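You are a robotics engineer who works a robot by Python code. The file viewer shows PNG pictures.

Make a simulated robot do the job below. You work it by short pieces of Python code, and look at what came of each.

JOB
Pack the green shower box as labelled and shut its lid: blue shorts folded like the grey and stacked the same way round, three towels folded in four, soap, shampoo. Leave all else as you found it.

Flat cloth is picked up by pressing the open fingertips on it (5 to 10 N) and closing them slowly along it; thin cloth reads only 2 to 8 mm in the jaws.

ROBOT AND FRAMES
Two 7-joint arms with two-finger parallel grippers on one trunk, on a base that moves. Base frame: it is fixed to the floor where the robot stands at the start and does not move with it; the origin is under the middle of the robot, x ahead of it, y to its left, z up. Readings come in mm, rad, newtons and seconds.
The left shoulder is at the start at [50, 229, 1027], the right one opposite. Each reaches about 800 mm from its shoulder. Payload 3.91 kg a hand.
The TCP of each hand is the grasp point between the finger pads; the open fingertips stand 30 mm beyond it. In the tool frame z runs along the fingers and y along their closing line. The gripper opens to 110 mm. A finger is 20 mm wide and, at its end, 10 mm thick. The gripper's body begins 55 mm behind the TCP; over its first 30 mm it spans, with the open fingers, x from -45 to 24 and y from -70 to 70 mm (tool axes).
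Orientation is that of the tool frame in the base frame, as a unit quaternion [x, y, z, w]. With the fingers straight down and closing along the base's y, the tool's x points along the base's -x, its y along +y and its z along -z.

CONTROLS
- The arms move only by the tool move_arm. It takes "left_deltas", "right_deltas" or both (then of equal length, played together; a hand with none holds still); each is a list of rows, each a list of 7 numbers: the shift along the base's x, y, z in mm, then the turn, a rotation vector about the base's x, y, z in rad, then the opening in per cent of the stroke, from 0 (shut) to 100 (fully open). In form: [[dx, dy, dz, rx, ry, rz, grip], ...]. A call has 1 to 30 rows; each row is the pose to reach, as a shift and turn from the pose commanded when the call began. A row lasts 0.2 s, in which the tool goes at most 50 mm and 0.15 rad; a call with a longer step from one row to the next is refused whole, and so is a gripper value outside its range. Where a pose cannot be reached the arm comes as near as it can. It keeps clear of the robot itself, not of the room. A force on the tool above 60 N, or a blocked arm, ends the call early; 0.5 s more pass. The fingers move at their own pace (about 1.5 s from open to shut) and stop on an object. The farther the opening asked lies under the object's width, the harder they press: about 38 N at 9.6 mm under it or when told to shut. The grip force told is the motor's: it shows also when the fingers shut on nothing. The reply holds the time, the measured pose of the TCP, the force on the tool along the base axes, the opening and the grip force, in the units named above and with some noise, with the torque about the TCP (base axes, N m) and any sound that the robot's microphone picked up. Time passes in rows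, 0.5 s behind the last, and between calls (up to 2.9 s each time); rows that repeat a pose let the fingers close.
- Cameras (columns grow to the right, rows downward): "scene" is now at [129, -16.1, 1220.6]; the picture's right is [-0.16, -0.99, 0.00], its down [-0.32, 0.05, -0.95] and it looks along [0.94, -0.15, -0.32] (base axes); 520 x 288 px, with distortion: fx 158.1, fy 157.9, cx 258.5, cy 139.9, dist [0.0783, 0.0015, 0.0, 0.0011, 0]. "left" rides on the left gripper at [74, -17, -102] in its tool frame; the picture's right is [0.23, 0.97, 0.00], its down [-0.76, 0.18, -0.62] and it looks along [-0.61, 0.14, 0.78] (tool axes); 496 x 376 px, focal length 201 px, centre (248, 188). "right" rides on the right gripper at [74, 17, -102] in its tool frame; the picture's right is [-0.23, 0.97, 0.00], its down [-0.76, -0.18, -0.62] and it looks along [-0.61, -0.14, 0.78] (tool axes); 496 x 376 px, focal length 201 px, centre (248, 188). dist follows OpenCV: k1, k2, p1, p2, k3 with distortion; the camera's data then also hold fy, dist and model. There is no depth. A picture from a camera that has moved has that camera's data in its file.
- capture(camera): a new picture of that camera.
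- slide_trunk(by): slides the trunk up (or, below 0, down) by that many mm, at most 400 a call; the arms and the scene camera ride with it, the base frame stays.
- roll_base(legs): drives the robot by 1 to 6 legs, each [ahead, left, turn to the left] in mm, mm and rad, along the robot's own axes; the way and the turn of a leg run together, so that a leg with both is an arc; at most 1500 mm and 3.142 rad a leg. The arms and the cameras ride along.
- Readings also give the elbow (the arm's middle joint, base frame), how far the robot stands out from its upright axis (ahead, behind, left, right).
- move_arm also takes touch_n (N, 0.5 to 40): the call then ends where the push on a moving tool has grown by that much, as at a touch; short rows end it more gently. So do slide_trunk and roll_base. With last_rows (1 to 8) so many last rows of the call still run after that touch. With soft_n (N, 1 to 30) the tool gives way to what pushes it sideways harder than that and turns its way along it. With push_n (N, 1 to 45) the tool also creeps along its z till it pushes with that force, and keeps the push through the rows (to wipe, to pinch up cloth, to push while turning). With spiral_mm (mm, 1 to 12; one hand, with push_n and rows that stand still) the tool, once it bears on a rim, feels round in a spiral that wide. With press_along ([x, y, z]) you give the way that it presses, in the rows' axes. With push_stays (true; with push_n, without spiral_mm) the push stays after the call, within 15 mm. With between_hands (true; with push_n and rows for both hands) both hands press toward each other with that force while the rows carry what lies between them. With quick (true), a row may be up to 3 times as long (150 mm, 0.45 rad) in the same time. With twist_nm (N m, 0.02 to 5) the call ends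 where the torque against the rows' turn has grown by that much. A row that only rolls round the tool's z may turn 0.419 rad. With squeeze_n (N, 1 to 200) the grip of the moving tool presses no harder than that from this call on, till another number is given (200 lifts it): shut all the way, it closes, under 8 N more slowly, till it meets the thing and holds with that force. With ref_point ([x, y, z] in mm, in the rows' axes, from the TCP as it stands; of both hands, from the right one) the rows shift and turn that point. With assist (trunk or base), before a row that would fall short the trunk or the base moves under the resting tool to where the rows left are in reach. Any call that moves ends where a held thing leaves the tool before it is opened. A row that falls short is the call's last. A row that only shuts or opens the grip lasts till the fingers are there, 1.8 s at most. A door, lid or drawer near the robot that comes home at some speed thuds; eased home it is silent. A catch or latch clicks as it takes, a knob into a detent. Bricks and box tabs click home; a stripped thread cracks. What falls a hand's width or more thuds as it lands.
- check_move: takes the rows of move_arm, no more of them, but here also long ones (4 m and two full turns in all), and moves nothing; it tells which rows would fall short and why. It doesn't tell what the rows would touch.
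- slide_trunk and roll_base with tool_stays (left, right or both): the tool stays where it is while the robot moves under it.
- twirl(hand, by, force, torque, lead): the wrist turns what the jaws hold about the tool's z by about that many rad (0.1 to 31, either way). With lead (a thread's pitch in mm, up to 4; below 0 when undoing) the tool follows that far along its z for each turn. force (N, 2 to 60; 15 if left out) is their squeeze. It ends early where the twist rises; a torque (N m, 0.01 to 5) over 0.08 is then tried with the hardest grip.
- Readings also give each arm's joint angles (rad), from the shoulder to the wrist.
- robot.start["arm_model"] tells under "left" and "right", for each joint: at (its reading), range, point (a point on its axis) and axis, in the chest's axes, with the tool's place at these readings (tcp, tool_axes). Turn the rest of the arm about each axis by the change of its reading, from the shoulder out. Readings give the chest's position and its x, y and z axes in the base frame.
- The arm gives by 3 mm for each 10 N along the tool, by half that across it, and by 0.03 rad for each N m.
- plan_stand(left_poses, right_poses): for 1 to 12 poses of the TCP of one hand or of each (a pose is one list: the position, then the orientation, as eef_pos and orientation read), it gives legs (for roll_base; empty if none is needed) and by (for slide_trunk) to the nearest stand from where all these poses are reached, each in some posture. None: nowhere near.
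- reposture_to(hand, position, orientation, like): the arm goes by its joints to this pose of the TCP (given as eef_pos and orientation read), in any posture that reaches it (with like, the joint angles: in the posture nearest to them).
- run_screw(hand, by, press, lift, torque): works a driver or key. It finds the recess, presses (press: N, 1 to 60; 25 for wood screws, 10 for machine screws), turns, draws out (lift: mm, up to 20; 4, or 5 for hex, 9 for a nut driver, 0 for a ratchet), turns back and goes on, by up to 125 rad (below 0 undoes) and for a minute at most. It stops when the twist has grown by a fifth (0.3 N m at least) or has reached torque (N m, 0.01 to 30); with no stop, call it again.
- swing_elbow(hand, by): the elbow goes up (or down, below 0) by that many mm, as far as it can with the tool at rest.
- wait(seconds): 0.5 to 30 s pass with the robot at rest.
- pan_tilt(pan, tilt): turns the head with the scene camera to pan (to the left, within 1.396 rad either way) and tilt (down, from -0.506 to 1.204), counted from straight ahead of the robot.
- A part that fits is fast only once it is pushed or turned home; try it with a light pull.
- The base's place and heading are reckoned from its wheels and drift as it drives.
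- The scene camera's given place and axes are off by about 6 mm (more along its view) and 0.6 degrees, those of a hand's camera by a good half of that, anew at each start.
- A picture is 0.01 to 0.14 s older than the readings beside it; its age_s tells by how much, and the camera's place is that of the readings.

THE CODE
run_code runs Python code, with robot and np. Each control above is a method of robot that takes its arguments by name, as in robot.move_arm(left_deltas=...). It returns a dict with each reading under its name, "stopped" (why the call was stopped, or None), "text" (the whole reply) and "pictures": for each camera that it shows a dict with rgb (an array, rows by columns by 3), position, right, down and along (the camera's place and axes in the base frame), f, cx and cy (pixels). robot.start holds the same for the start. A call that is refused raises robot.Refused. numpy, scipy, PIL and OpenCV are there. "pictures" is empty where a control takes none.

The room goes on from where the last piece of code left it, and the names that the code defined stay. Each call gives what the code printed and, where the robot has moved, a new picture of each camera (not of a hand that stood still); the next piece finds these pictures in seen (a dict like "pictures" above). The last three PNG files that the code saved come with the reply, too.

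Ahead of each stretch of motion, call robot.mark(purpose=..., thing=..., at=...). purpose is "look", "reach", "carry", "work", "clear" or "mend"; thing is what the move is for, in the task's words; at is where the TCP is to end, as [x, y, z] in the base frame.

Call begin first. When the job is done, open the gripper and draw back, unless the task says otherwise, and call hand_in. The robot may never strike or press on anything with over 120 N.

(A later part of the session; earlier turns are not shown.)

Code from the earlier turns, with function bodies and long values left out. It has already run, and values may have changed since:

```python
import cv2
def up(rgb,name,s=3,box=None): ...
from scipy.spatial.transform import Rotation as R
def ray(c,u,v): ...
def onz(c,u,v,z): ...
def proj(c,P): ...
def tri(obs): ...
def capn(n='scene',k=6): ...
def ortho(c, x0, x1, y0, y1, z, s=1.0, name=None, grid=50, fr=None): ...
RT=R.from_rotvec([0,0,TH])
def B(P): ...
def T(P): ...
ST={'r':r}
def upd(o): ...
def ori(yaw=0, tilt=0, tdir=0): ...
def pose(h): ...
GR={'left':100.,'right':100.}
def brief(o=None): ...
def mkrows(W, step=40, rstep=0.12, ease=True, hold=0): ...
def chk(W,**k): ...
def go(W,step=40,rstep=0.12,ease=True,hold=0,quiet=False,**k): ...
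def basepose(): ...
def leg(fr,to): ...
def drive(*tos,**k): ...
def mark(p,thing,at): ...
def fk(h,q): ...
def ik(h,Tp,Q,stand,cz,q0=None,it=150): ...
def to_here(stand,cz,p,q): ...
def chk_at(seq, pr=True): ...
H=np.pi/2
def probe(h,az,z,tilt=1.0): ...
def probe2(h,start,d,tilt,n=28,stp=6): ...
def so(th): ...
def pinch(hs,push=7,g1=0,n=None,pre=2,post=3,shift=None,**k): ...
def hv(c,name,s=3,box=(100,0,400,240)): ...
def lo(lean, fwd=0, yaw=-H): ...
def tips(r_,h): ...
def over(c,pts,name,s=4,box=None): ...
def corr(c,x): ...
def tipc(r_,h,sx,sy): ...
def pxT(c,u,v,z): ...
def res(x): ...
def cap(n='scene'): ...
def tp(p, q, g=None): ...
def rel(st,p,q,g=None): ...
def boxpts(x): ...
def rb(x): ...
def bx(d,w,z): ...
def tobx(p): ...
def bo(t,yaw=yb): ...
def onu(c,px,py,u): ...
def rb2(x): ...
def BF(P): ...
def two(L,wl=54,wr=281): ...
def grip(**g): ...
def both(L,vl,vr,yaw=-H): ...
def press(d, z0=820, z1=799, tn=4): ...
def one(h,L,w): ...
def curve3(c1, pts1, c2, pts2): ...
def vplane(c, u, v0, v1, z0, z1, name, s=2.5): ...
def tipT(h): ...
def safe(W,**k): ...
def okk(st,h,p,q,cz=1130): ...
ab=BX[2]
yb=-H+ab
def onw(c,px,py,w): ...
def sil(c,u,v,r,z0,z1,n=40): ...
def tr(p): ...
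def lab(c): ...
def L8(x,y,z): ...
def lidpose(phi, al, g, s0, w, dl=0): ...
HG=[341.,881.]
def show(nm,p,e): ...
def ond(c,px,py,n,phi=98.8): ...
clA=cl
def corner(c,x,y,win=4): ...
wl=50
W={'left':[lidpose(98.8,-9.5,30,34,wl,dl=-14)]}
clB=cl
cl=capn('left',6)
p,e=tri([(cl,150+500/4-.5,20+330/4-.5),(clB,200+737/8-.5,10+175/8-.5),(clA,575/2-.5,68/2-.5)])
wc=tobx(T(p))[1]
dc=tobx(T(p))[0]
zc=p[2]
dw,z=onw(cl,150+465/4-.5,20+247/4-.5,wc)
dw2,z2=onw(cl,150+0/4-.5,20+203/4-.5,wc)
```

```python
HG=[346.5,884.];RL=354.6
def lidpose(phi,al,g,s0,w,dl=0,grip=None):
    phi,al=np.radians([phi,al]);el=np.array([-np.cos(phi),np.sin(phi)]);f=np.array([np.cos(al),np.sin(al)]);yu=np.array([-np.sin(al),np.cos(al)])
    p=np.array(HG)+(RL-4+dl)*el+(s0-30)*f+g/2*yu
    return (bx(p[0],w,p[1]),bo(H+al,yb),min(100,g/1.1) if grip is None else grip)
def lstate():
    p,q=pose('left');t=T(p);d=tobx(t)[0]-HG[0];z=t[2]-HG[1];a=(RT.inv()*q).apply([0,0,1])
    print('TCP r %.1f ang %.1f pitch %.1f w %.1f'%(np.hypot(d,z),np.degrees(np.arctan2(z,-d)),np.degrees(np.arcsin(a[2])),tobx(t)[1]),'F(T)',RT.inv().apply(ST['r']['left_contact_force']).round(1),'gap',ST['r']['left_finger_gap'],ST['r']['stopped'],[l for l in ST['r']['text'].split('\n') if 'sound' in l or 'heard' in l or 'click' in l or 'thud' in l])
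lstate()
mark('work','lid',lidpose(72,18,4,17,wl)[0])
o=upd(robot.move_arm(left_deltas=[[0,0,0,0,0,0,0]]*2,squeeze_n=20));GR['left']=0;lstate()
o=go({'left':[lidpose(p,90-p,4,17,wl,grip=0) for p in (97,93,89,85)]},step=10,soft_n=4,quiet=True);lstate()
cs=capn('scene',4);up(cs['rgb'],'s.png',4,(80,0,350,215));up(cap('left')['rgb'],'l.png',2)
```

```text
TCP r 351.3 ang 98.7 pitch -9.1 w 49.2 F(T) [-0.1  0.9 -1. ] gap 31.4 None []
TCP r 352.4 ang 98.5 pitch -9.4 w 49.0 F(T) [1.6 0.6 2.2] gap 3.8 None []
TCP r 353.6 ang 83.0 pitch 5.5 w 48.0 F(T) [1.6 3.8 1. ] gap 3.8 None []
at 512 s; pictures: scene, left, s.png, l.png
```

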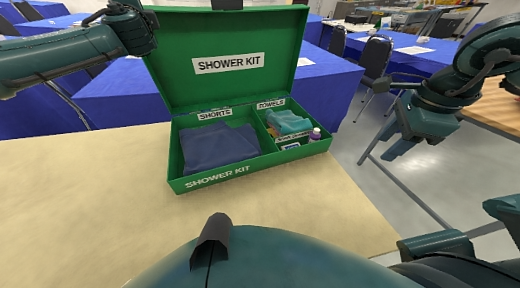

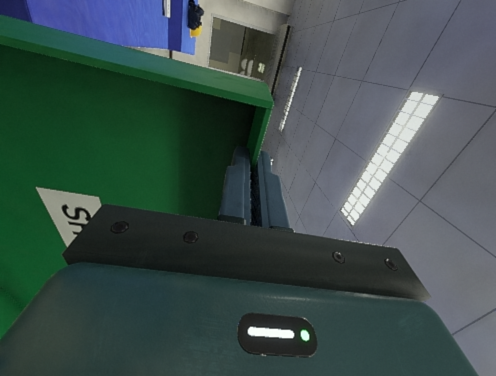

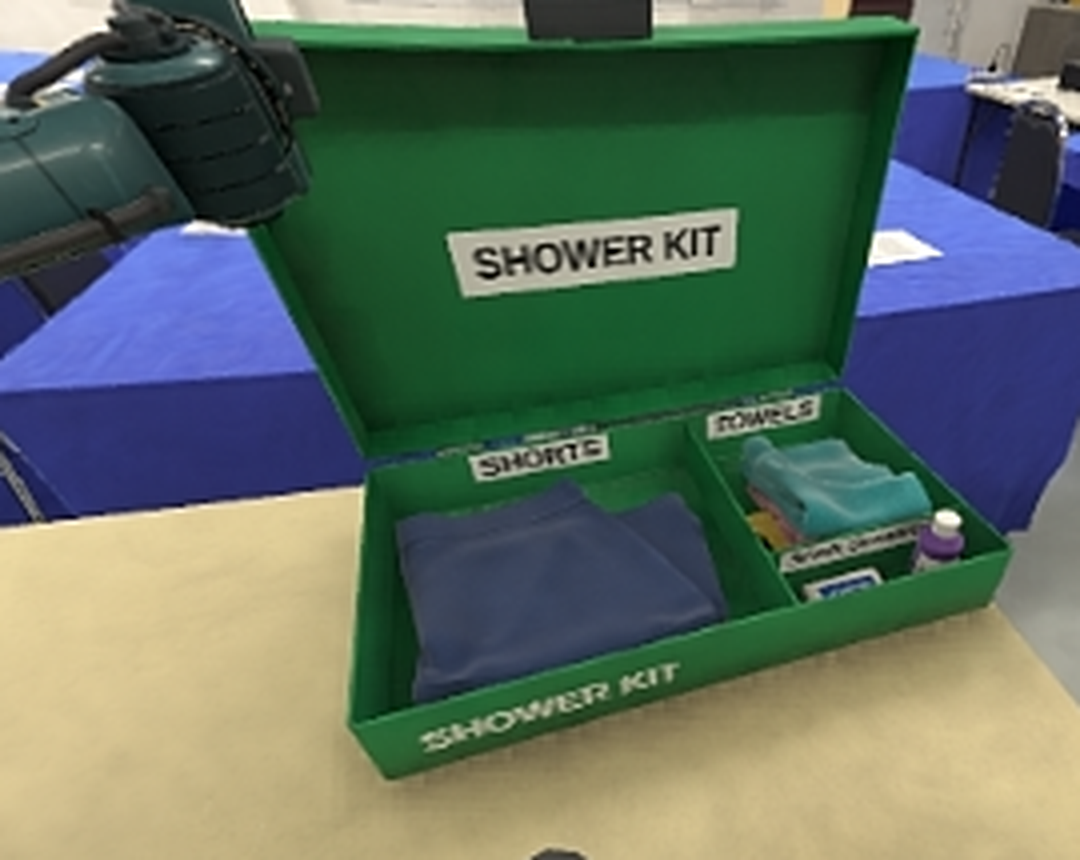

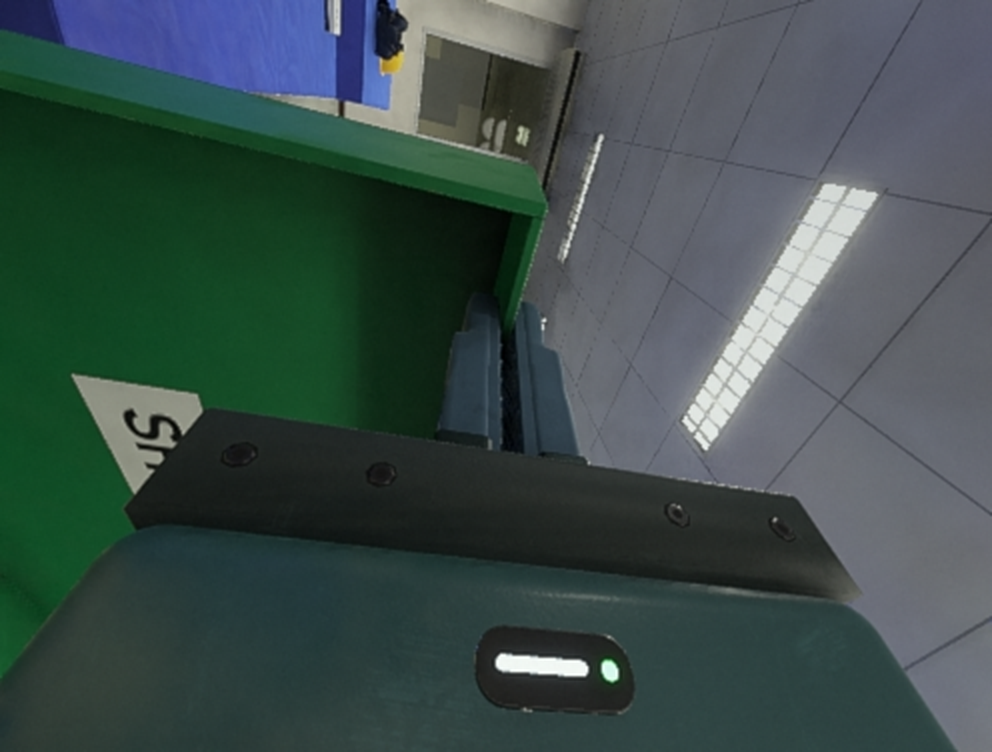

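```python
wl=47
W={'left':[lidpose(p,90-p,4,17,wl,dl=1,grip=0) for p in (80,74,68,62)]}
mark('work','lid',W['left'][-1][0])
safe(W,step=14,soft_n=4,quiet=True);lstate()
cs=capn('scene',4);up(cs['rgb'],'s.png',4,(80,0,350,215));up(cap('left')['rgb'],'l.png',2)
```

```text
12 rows: every row is in reach
TCP r 354.3 ang 59.8 pitch 28.1 w 47.0 F(T) [ 1.1  3.5 -0.2] gap 4.2 None []
at 515 s; pictures: scene, left, s.png, l.png
```

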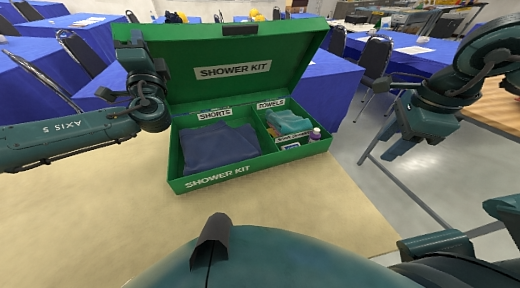

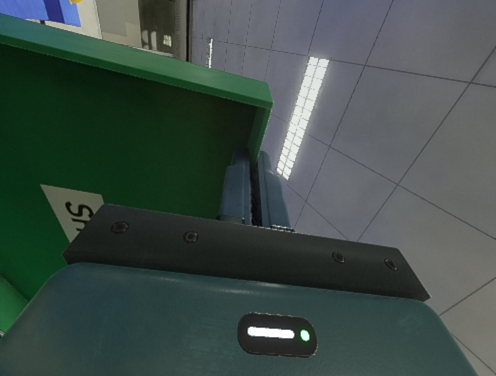

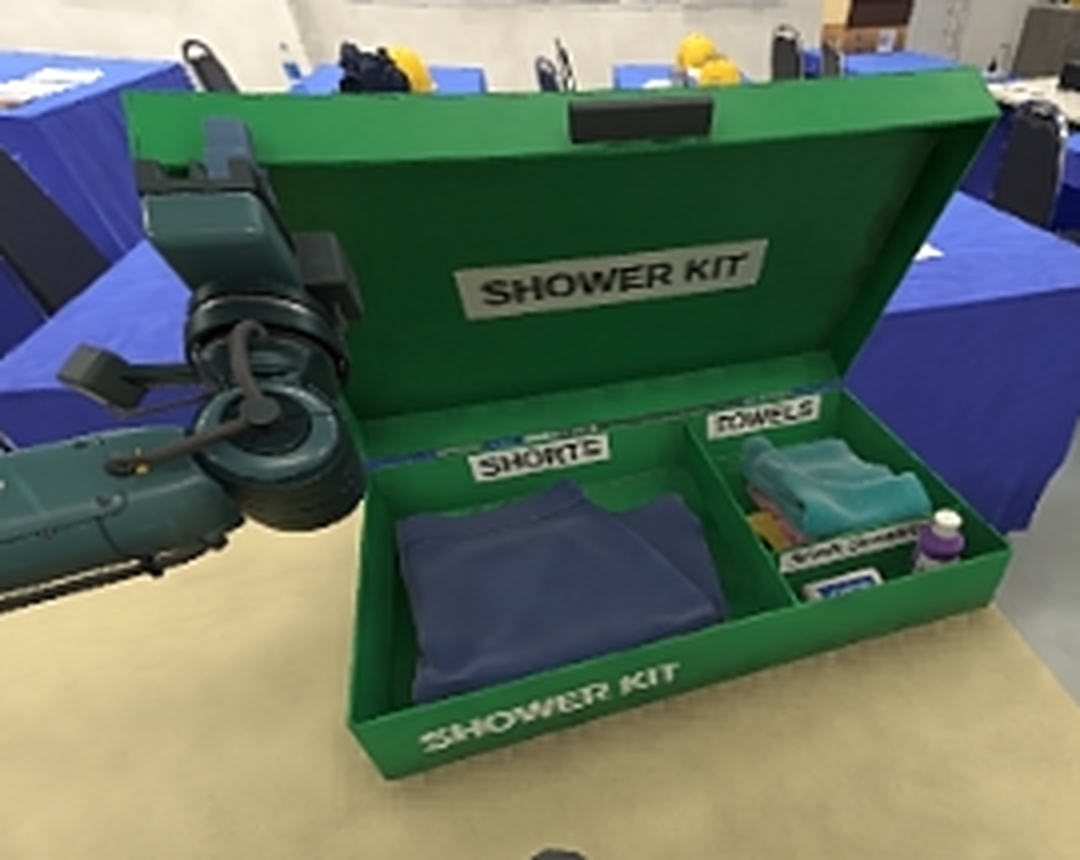

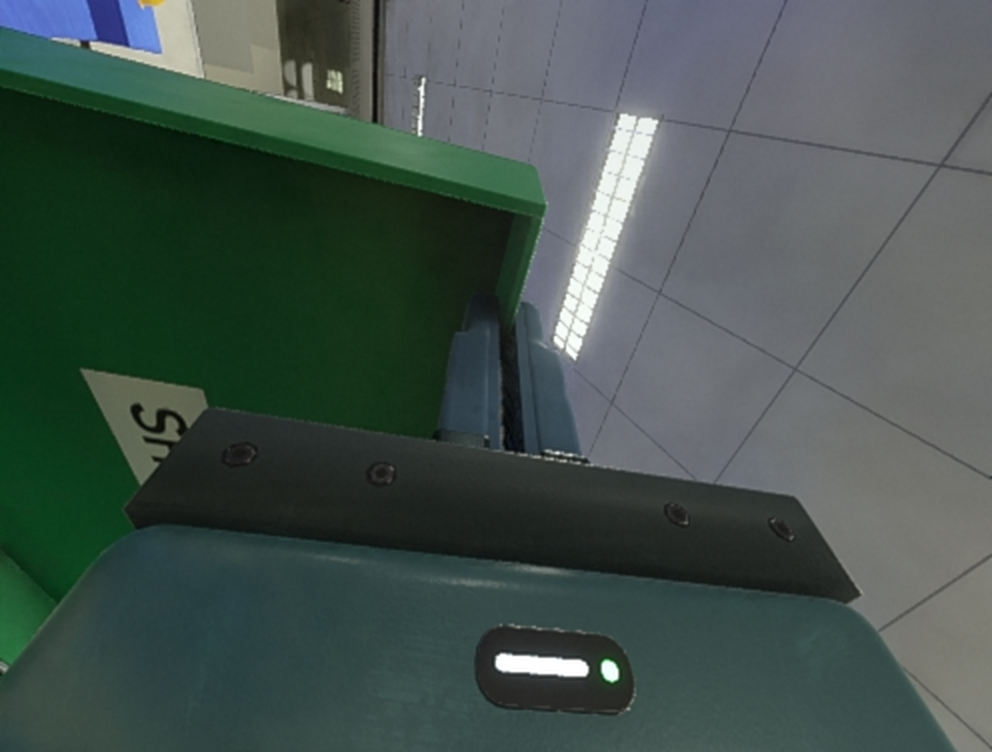

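```python
def LC(q,phi):
    x=tobx(q)[0]-HG[0];z=q[2]-HG[1];ph=np.radians(phi)
    return np.array([-x*np.cos(ph)+z*np.sin(ph),x*np.sin(ph)+z*np.cos(ph),tobx(q)[1]])
def onl(c,px,py,phi,k,val):
    o=T(np.array(c['position']));r=T(np.array(c['position'])+ray(c,px,py)*100)
    a,b=LC(o,phi),LC(r,phi);return (a+(b-a)*(val-a[k])/(b[k]-a[k])).round(1)
cs=capn('scene',10);up(cs['rgb'],'s.png',16,(212,14,268,46))
for px in [(570,103),(713,97),(713,133),(572,142)]:
    print(px,[onl(cs,80+px[0]/4-.5,px[1]/4-.5,62,0,l) for l in (355,380)])
for px in [(640,92),(640,147),(970,70),(1000,115),(125,92)]: print('lid face',onl(cs,80+px[0]/4-.5,px[1]/4-.5,62,0,355))
```

```text
(570, 103) [array([355. ,  29.7, 252.9]), array([380. ,  -4.2, 246. ])]
(713, 97) [array([355. ,  28.9, 356.1]), array([380. ,  -4.9, 341.3])]
(713, 133) [array([355. ,  -3.6, 345.9]), array([380. , -34.9, 331.9])]
(572, 142) [array([355. ,  -3.7, 245.9]), array([380. , -35. , 239.5])]
lid face [355.  37. 304.]
lid face [355.  -11.3 290.5]
lid face [355.   35.2 575. ]
lid face [355.  -12.9 580.8]
lid face [355.   39.    7.1]
at 515 s; pictures: s.png
```

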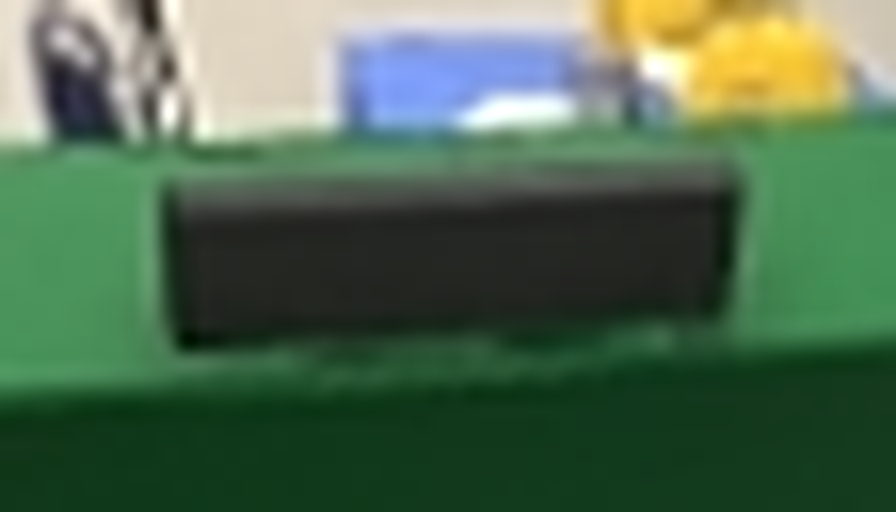

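```python
def hp(phi,l,n,w,g=None):
    ph=np.radians(phi);p=np.array(HG)+l*np.array([-np.cos(ph),np.sin(ph)])+n*np.array([np.sin(ph),np.cos(ph)])
    return tp(bx(p[0],w,p[1]),bo(H-ph,yb),g)
WL={'left':[lidpose(p,90-p,4,17,46.5,dl=1.7,grip=0) for p in (58,54,50)]}
WR={'right':[tp((175,-715,1125),ori(-1.95,0.3,0),45),tp((275,-570,1225),ori(-1.65,0.55,0.05),40),hp(50,410,12,295,40)]}
mark('reach','lid',hp(50,360,12,295)[0])
o=safe({**WL,**WR},step=35,quiet=True);lstate()
cr=capn('right',6);up(cr['rgb'],'r.png',2);cs=capn('scene',4);up(cs['rgb'],'s.png',2.5)
```

```text
15 rows: every row is in reach
TCP r 354.3 ang 47.8 pitch 39.7 w 46.7 F(T) [-0.2  5.8 -0.8] gap 4.2 None []
at 519 s; pictures: scene, right, left, r.png, s.png
```

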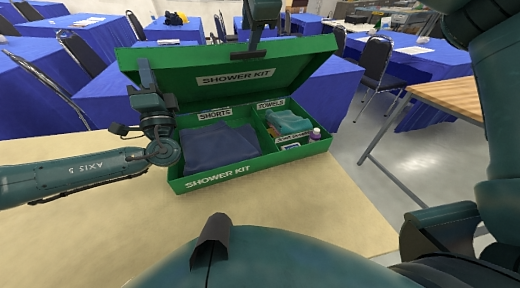

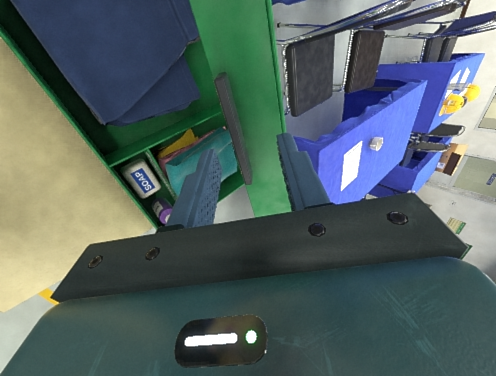

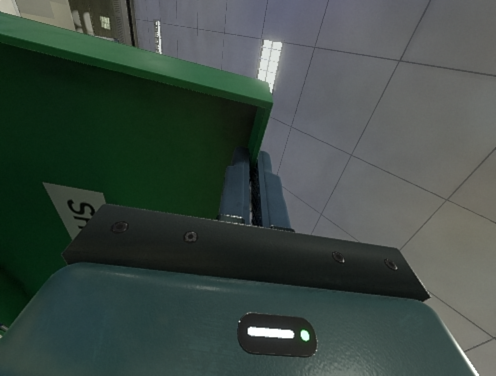

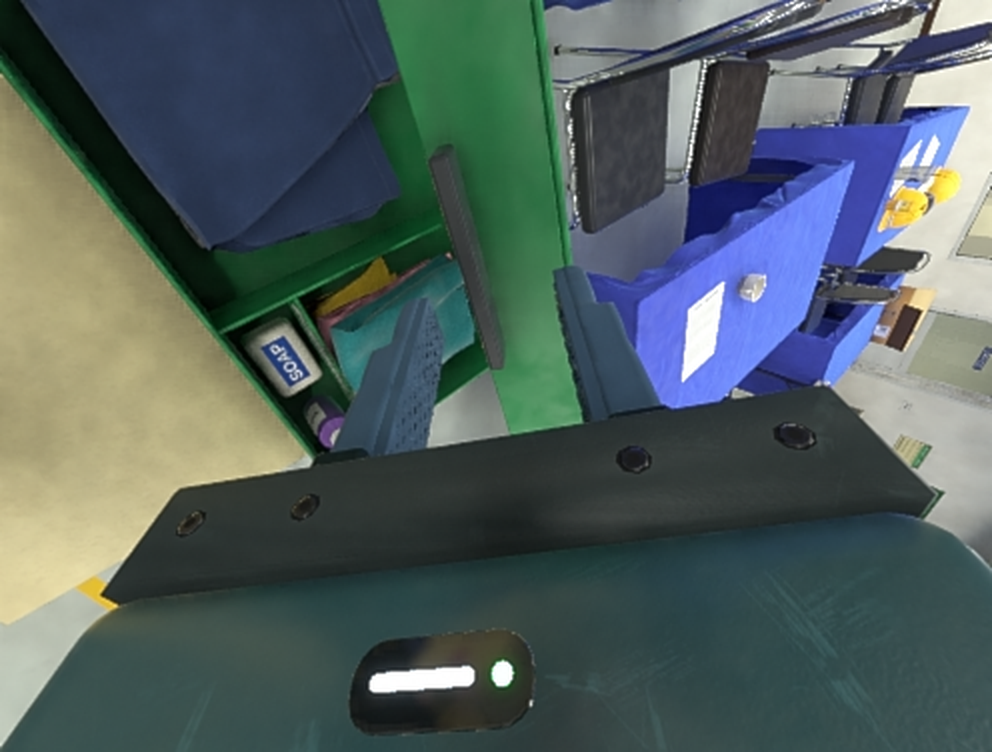

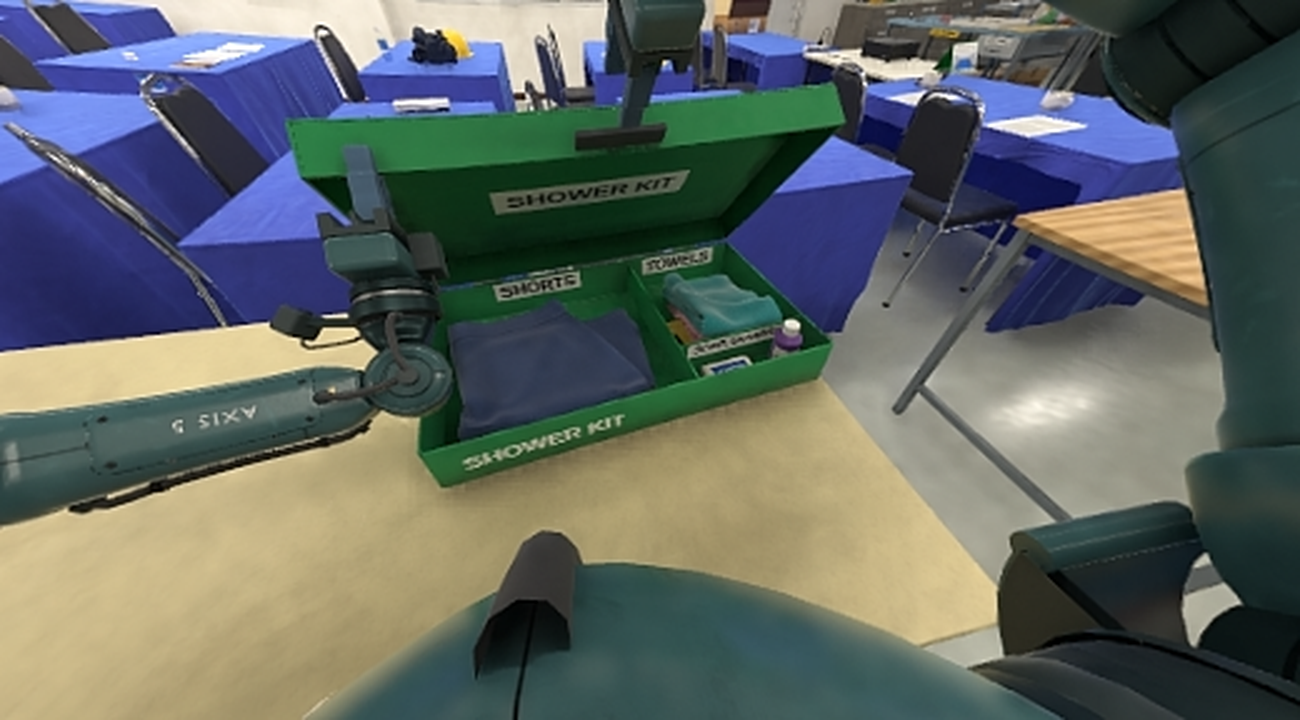

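```python
up(cr['rgb'],'r.png',7,(180,40,300,220))
for nm,px in [('free edge a',(388,45)),('free edge b',(508,432)),('top edge a',(541,5)),('top edge b',(570,260)),('tab base far-left',(453,147)),('tab base right',(504,366))]:
    print(nm,onl(cr,px[0]/2-.5,px[1]/2-.5,50,0,355))
print('cam',LC(T(np.array(cr['position'])),50))
```

```text
free edge a [355.   -8.9 215.9]
free edge b [355.   -8.9 420.4]
top edge a [355.   45.5 217.7]
top edge b [355.   44.9 309.6]
tab base far-left [355.    4.3 251.4]
tab base right [355.    0.4 365.3]
cam [539.0006566   28.76706704 225.29944396]
at 519 s; pictures: r.png
```

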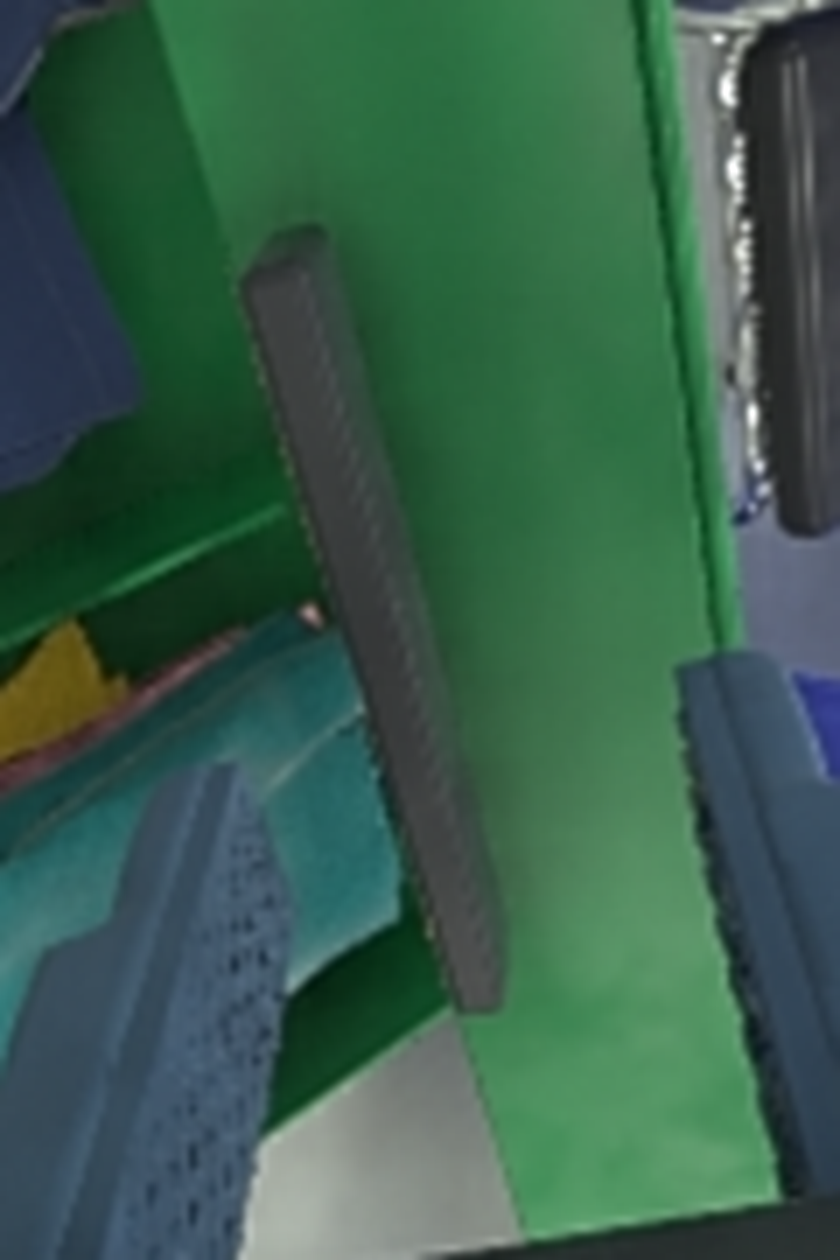

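```python
print(onl(cr,180+325/7-.5,40+228/7-.5,50,1,4.3),onl(cr,180+302/7-.5,40+266/7-.5,50,1,4.3),onl(cr,180+243/7-.5,40+280/7-.5,50,0,378),onl(cr,180+498/7-.5,40+1008/7-.5,50,0,378))
PH=48.6   # lid's angle as the right hand reckons it
o=safe({'right':[hp(PH,385,9.8,297,28),hp(PH,360,9.8,297,24)]},step=10,touch_n=2.5,quiet=True);lstate()
print(o['stopped'],LC(tipT('right'),PH),RT.inv().apply(o['right_contact_force']))
up(capn('right',4)['rgb'],'r.png',4,(140,40,340,240))
```

```text
[354.3   4.3 250.9] [379.    4.3 250.2] [378.   -2.1 250.2] [378.    2.8 348.8]
7 rows: every row is in reach
TCP r 354.3 ang 47.7 pitch 39.5 w 46.7 F(T) [-0.7  5.4 -0.7] gap 4.5 None []
None [360.09936571  10.33721974 296.87030373] [-0.52635693  0.11379095 -0.6       ]
at 522 s; pictures: scene, right, r.png
```

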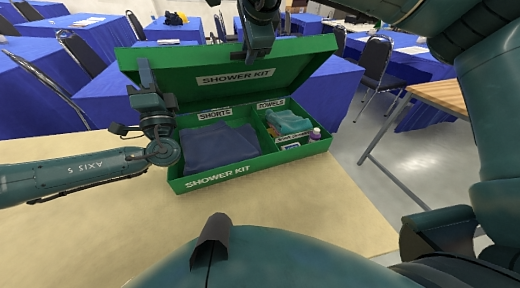

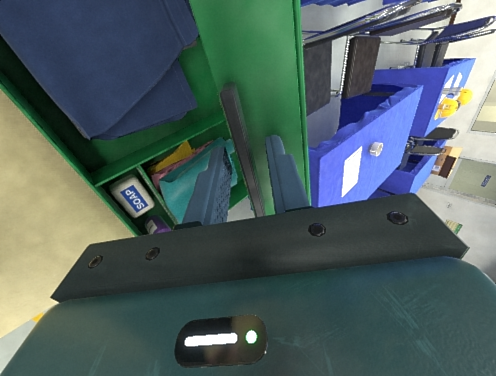

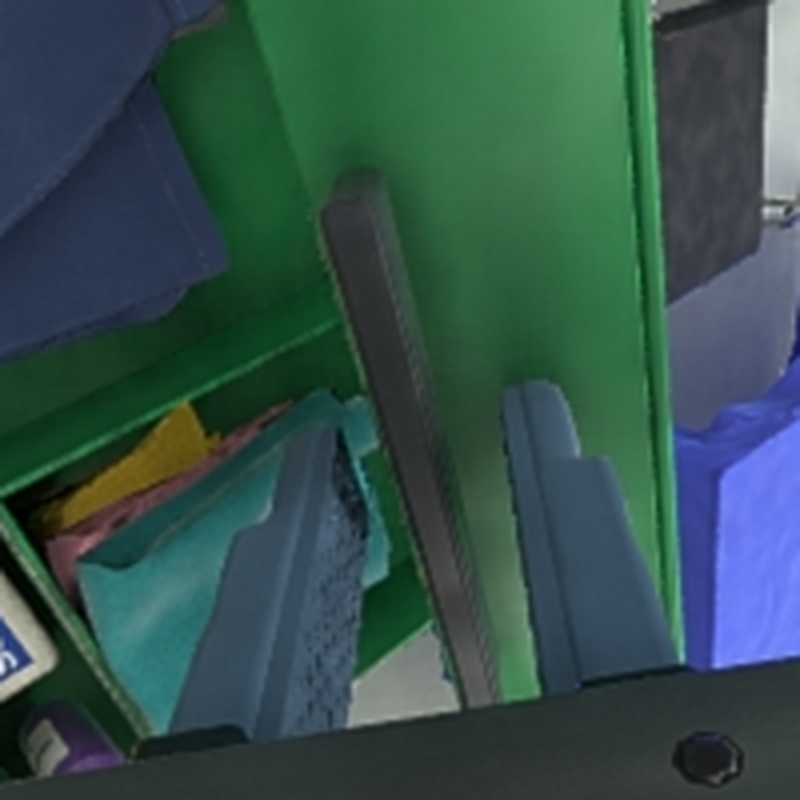

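```python
mark('work','lid',hp(PH,360,10,297)[0])
o=upd(robot.move_arm(right_deltas=[[0,0,0,0,0,0,0]]*2,squeeze_n=25));GR['right']=0
print(o['right_finger_gap'],o['right_gripper_force'],RT.inv().apply(o['right_contact_force']));lstate()
if o['right_finger_gap']>3:
    mark('clear','lid',[120,-60,1040])
    o=upd(robot.move_arm(left_deltas=[[0,0,0,0,0,0,26]]));GR['left']=26
    p,q=pose('left');p=T(p);az=(RT.inv()*q).apply([0,0,1])
    W={'left':[(p-42*az,q,26),(p-42*az+[-50,90,0],bo(1.9,yb),35),tp((190,-40,1030),ori(-H,1.1,0),45)]}
    safe(W,step=35)
print(RT.inv().apply(ST['r']['right_contact_force']),LC(tipT('right'),PH))
cs=capn('scene',4);up(cs['rgb'],'s.png',2.5)
```

```text
7.7 27.3 [-2.09321413  2.18138823 -0.6       ]
TCP r 354.2 ang 47.8 pitch 39.5 w 46.7 F(T) [ 0.2  4.6 -0.6] gap 4.5 None []
12 rows: left hand would fall short: row 5, 6, 7, 8, 9, 10, 11, 12 (row 5: joint 4 at its end (1 is at the shoulder); short by 8.0 mm and 0.035 rad; the last pose is in reach with the trunk moved by -200.0 mm; with assist the robot looks for a place from which the rows are in reach)
NOT RUN
[-2.48909876  2.72293726 -0.6       ] [360.23593535   9.95207559 296.70734913]
at 524 s; pictures: scene, right, left, s.png
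```

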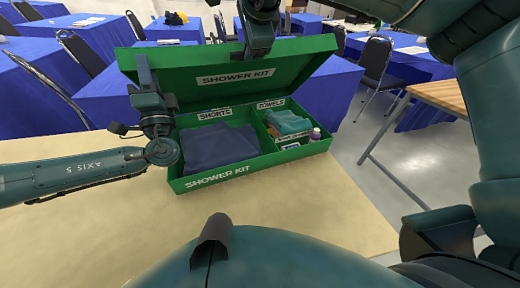

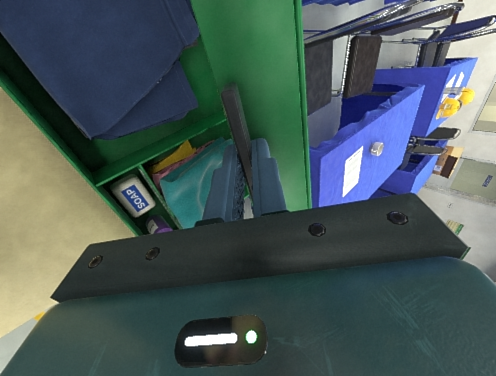

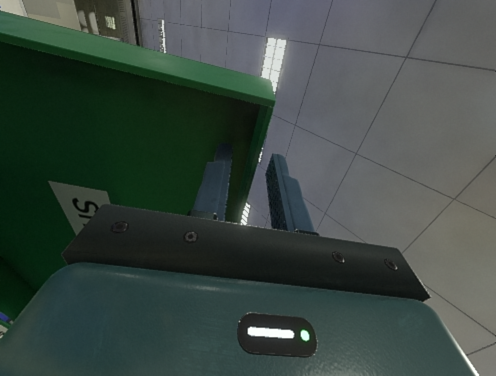

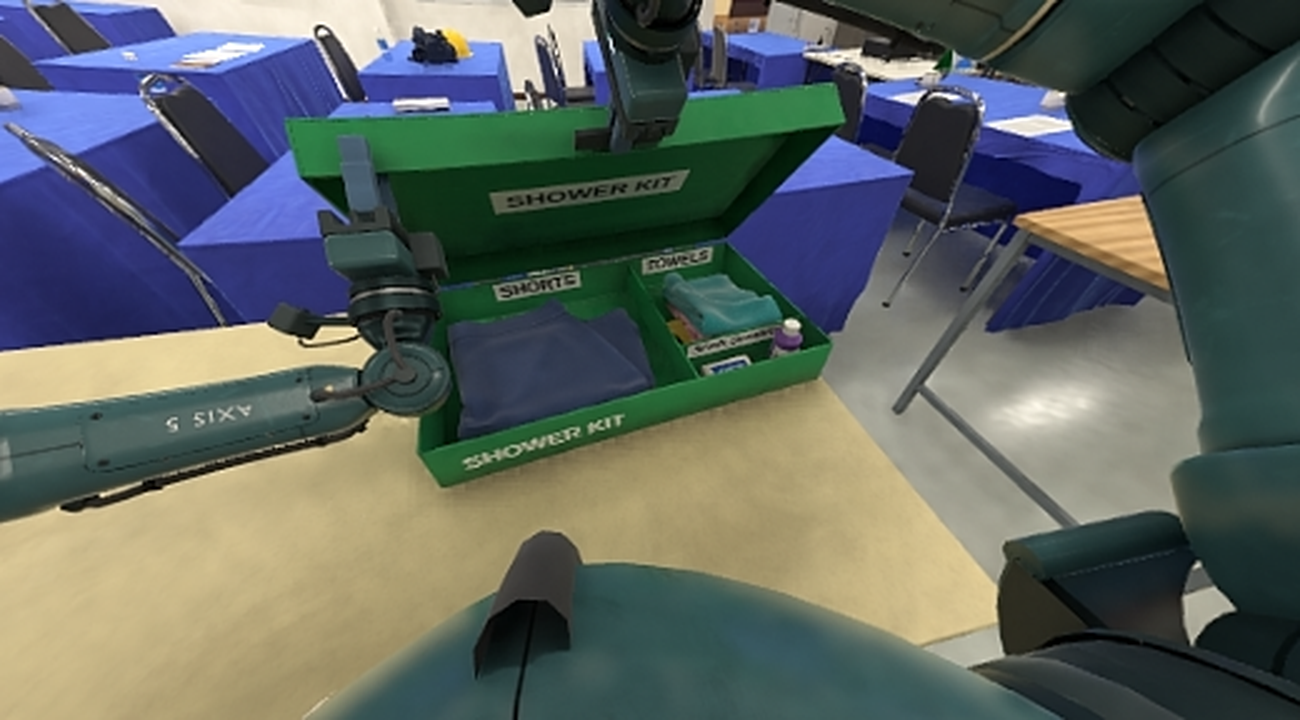

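```python
W={'left':[(p-40*az,q,26),(p-45*az+[0,110,0],bo(2.0,yb),35),tp((350,30,1050),ori(-H,1.4,0),45)]}
mark('clear','lid',W['left'][-1][0])
safe(W,step=35)
cs=capn('scene',4);up(cs['rgb'],'s.png',2.5);up(cap('left')['rgb'],'l.png',2)
chk({'right':[hp(a,360,10,297,0) for a in (40,30,20,10,3,-1.5)]},step=20)
```

```text
11 rows: every row is in reach
t=527.0 stopped=None
 left T[ 319.9   29.8 1055.7] z-axis[ 0.99 -0.   -0.17] yaw -1.58 F[0.4, 0.4, -1.1] gap 50.6 gf 0.0 elbowT[-136.  152. 1140.] j[ 1.35  1.82 -1.54  2.26 -0.03 -0.49  0.04]
 right T[ 387.2 -511.8 1183.3] z-axis[ 0.66  0.05 -0.75] yaw -1.51 F[-2.4, 3.4, -0.4] gap 7.7 gf 27.5 elbowT[ 124. -774. 1241.] j[ 1.99  0.56 -1.48  1.67 -1.79  1.46 -0.55]
 base T[-156.5 -383.6] -0.045 chest z 1128 
 left joints allow a turn about the tool's z of: [4.538, -4.014] | stops so far: 1
19 rows: right hand would fall short: row 12, 13, 14, 15, 16, 17, 18, 19 (row 12: joint 3, 4, 5 at its end (1 is at the shoulder); short by 10.0 mm and 0.035 rad; another posture of the arm reaches the last pose; with assist the robot looks for a place from which the rows are in reach)
at 527 s; pictures: scene, left, s.png, l.png
```

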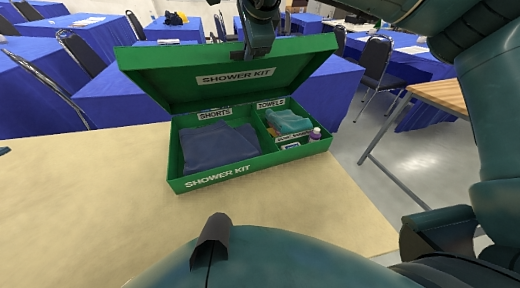

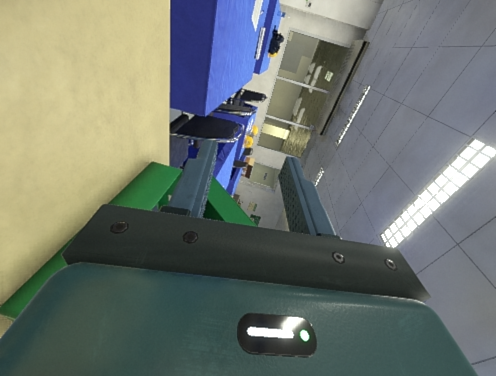

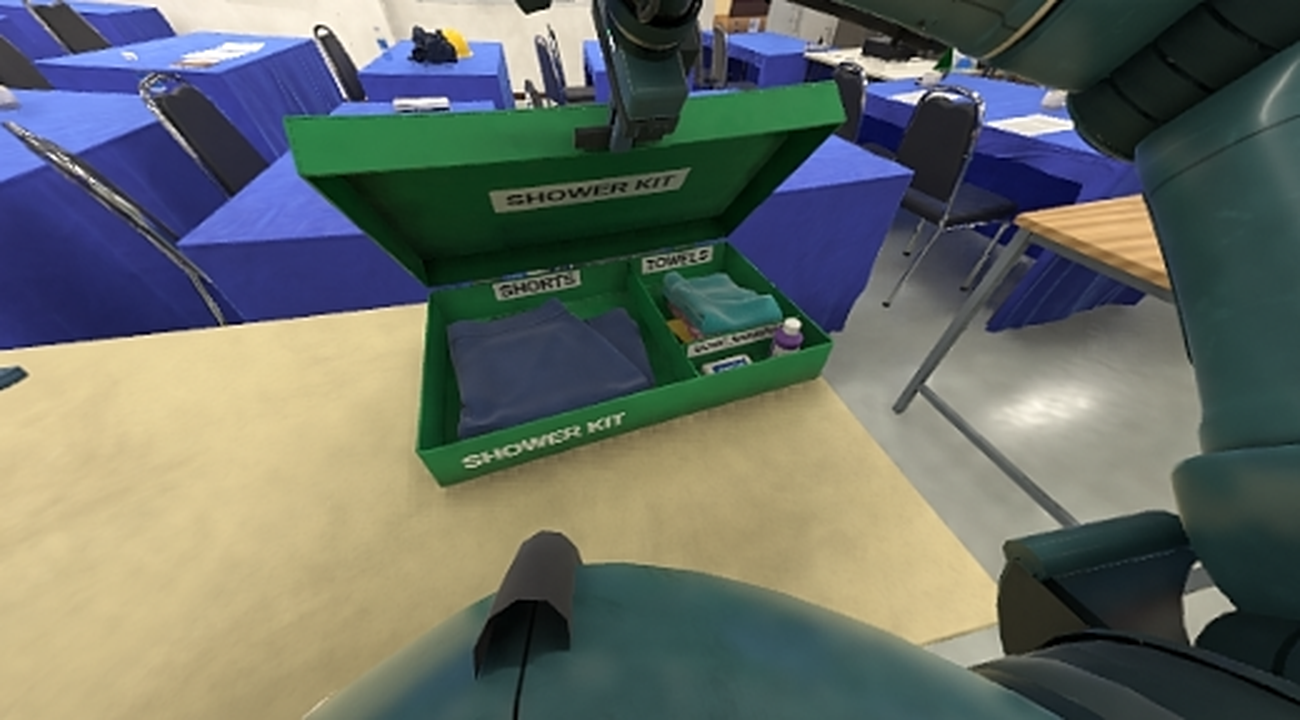

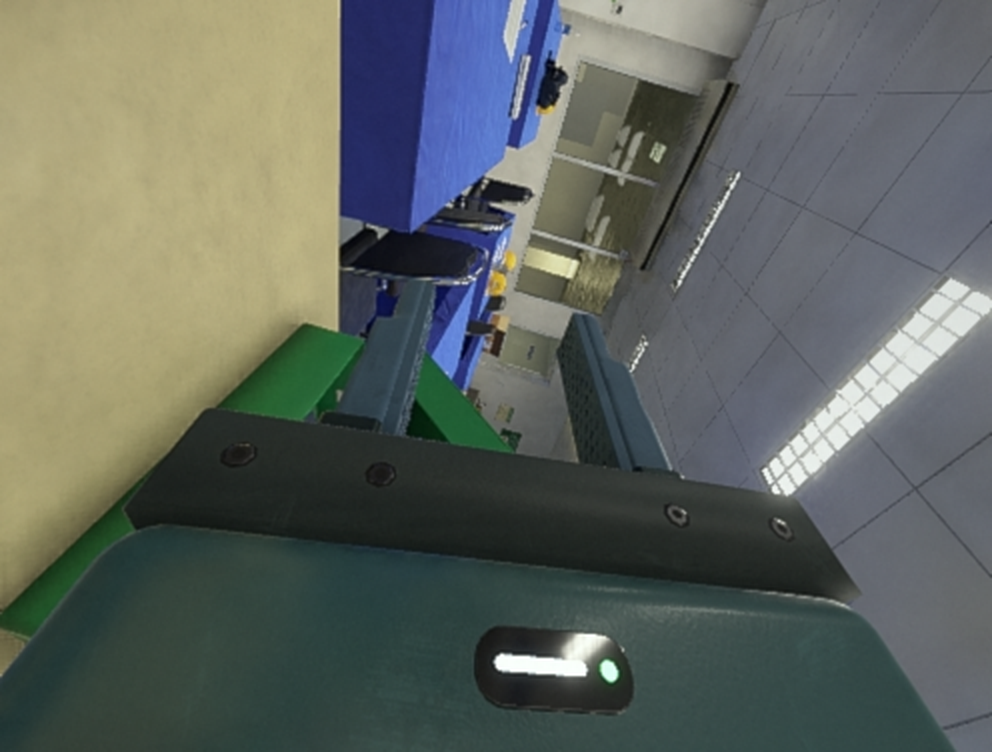

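```python
b=basepose();cz=ST['r']['chest position'][2]
angs=[48.6,44,40,35,30,25,20,15,10,6,3,0,-2]
for du,dv in [(60,0),(100,0),(140,0),(100,60)]:
    st=(b[0]-du,b[1]+dv,b[2])
    print(du,dv,chk_at([(st,cz,{'right':hp(a,360,10,297)[:2]}) for a in angs]+[(st,cz,{'right':hp(-1,400,10,297)[:2]})],pr=False)[:200])
for dz in (60,120,150):
    print('trunk',dz,chk_at([(b,cz+dz,{'right':hp(a,360,10,297)[:2]}) for a in angs]+[(b,cz+dz,{'right':hp(-1,400,10,297)[:2]})],pr=False)[:200])
```

```text
60 0 right hand would fall short: row 8, 9, 10, 11, 12, 13, 14 (row 8: joint 3, 5 at its end (1 is at the shoulder); short by 22.0 mm and 0.052 rad; another posture of the arm reaches the last pose; with a
100 0 right hand would fall short: row 8, 9, 10, 11, 12, 13, 14 (row 8: joint 5 at its end (1 is at the shoulder); short by 30.0 mm and 0.07 rad; another posture of the arm reaches the last pose; with assis
140 0 right hand would fall short: row 8, 9, 10, 11, 12, 13, 14 (row 8: joint 5 at its end (1 is at the shoulder); short by 30.0 mm and 0.07 rad; another posture of the arm reaches the last pose; with assis
100 60 right hand would fall short: row 7, 8, 9, 10, 11, 12, 13, 14 (row 7: joint 5 at its end (1 is at the shoulder); short by 4.0 mm and 0.017 rad; another posture of the arm reaches the last pose; with as
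trunk 60 right hand would fall short: row 7, 8, 9, 10, 11, 12, 13, 14 (row 7: joint 3, 5 at its end (1 is at the shoulder); short by 15.0 mm and 0.035 rad; another posture of the arm reaches the last pose; wit
trunk 120 right hand would fall short: row 6, 7, 8, 9, 10, 11, 12, 13, 14 (row 6: joint 3, 5 at its end (1 is at the shoulder); short by 12.0 mm and 0.035 rad; another posture of the arm reaches the last pose; 
trunk 150 right hand would fall short: row 6, 7, 8, 9, 10, 11, 12, 13, 14 (row 6: joint 3, 5 at its end (1 is at the shoulder); short by 24.0 mm and 0.07 rad; the last pose is in reach with the trunk moved by -
at 527 s; pictures: scene
```

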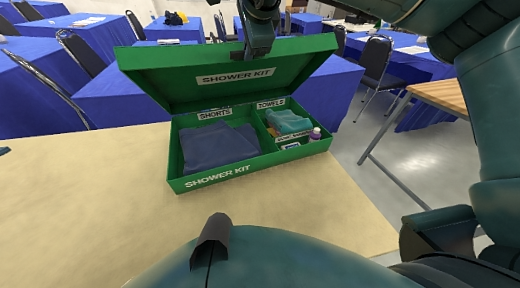

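```python
m=robot.start['arm_model']['right']
print([j['range'] for j in m['joints']] if 'joints' in m else m)
def hpy(phi,l,n,w,psi,g=None):
    ph=np.radians(phi);p=np.array(HG)+l*np.array([-np.cos(ph),np.sin(ph)])+n*np.array([np.sin(ph),np.cos(ph)])
    q=bo(H-ph,yb);en=RT.apply([np.sin(ph)*np.cos(ab),np.sin(ph)*np.sin(ab),np.cos(ph)])
    return tp(bx(p[0],w,p[1]),R.from_rotvec(psi*en)*q,g)
def short(t): return 'OK' if 'every row' in t else t[33:130]
for du,dv,dz in [(100,0,-100),(100,0,-200),(200,0,-100),(200,0,-200),(200,0,0),(150,-20,-250),(120,150,-200)]:
    st=(b[0]-du,b[1]+dv,b[2])
    print(du,dv,dz,short(chk_at([(st,cz+dz,{'right':hp(a,360,10,297)[:2]}) for a in angs],pr=False)))
for du in (0,80,160):
  for psi in (-0.6,0.5,0.8,1.1):
    st=(b[0]-du,b[1],b[2])
    print(du,'psi',psi,short(chk_at([(st,cz,{'right':hpy(a,364,10,297,psi*min(1,(48.6-a)/25))[:2]}) for a in angs],pr=False)))
```

```text
{'at': [1.97449, 0.88541, -1.59349, 2.06298, -1.20934, 1.7017, -1.95006], 'range': [[-1.15192, 2.96706], [-0.40143, 2.56563], [-2.56563, 2.56563], [0.03491, 2.51327], [-2.86234, 2.86234], [-2.00713, 2.00713], [-3.00197, 3.00197]], 'point': [[50.0, -164.6, 0.0], [50.0, -229.0, 0.0], [104.1, -301.0, 23.1], [244.8, -456.4, 82.7], [296.5, -375.4, 102.5], [369.9, -187.0, 129.4], [370.1, -186.9, 74.4]], 'axis': [[0.0, -1.0, 0.0], [0.3929, 0.0, -0.9196], [0.582, -0.7742, 0.2487], [-0.3766, 0.0144, 0.9263], [0.3601, 0.9235, 0.132], [-0.9316, 0.3636, -0.0026], [0.003, 0.0005, -1.0]], 'slides': [False, False, False, False, False, False, False], 'tcp': [370.5, -186.9, -60.6], 'tool_axes': [[-1.0, -0.0071, -0.003], [-0.0071, 1.0, 0.0005], [0.003, 0.0005, -1.0]]}
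100 0 -100 9, 10, 11, 12, 13 (row 9: joint 5 at its end (1 is at the shoulder); short by 18.0 mm and 0.052 r
100 0 -200 1, 11, 12, 13 (row 1: the arm is stretched; short by 18.0 mm and 0.0 rad; another posture of the 
200 0 -100 1, 9, 10, 11, 12, 13 (row 1: the arm is stretched; short by 46.0 mm and 0.0 rad; another posture 
200 0 -200 1, 2, 3, 10, 11, 12, 13 (row 1: the arm is stretched; short by 99.0 mm and 0.0 rad; another postu
200 0 0 1, 8, 9, 10, 11, 12, 13 (row 1: the arm is stretched; short by 7.0 mm and 0.0 rad; another postur
150 -20 -250 1, 2, 3, 12, 13 (row 1: the arm is stretched; short by 96.0 mm and 0.0 rad; another posture of th
120 150 -200 1 (row 1: the arm is stretched; short by 34.0 mm and 0.0 rad; another posture of the arm reaches 
0 psi -0.6 11, 12, 13 (row 11: joint 3, 6 at its end (1 is at the shoulder); short by 3.0 mm and 0.017 rad; 
0 psi 0.5 OK
0 psi 0.8 OK
0 psi 1.1 OK
80 psi -0.6 OK
80 psi 0.5 OK
80 psi 0.8 OK
80 psi 1.1 OK
160 psi -0.6 OK
160 psi 0.5 OK
160 psi 0.8 OK
160 psi 1.1 13 (row 13: joint 7 at its end (1 is at the shoulder); short by 12.0 mm and 0.035 rad; another po
at 527 s; pictures: scene
```

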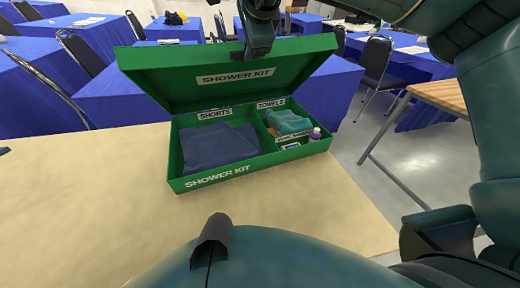

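```python
HG=[344.,883.]
x=LC(tipT('right'),48.9);print(x)
def rstate():
    t=tipT('right');print('tips d,w,z',tobx(t).round(1),round(t[2],1),'F',RT.inv().apply(ST['r']['right_contact_force']).round(1),'gap',ST['r']['right_finger_gap'],ST['r']['stopped'],[l for l in ST['r']['text'].split('\n') if ':' not in l or 'sound' in l])
def arc(a):
    f=min(1,(48.9-a)/28);return hpy(a,x[0]+3.5*f,x[1],x[2]-2.2*(48.9-a)/49,0.5*f,0)
mark('work','lid',arc(-1)[0])
o=safe({'right':[arc(a) for a in (44,38,32,26,20,15,10)]},step=16,rstep=0.07,squeeze_n=14,quiet=True);rstate()
cs=capn('scene',4);up(cs['rgb'],'s.png',4,(110,40,380,235));up(cap('right')['rgb'],'r.png',2)
```

```text
[359.53491111  10.29250985 296.44089603]
18 rows: every row is in reach
tips d,w,z [ -9.3 296. ] 954.4 F [ 4.4  3.6 -0.8] gap 7.7 None []
at 531 s; pictures: scene, right, s.png, r.png
```

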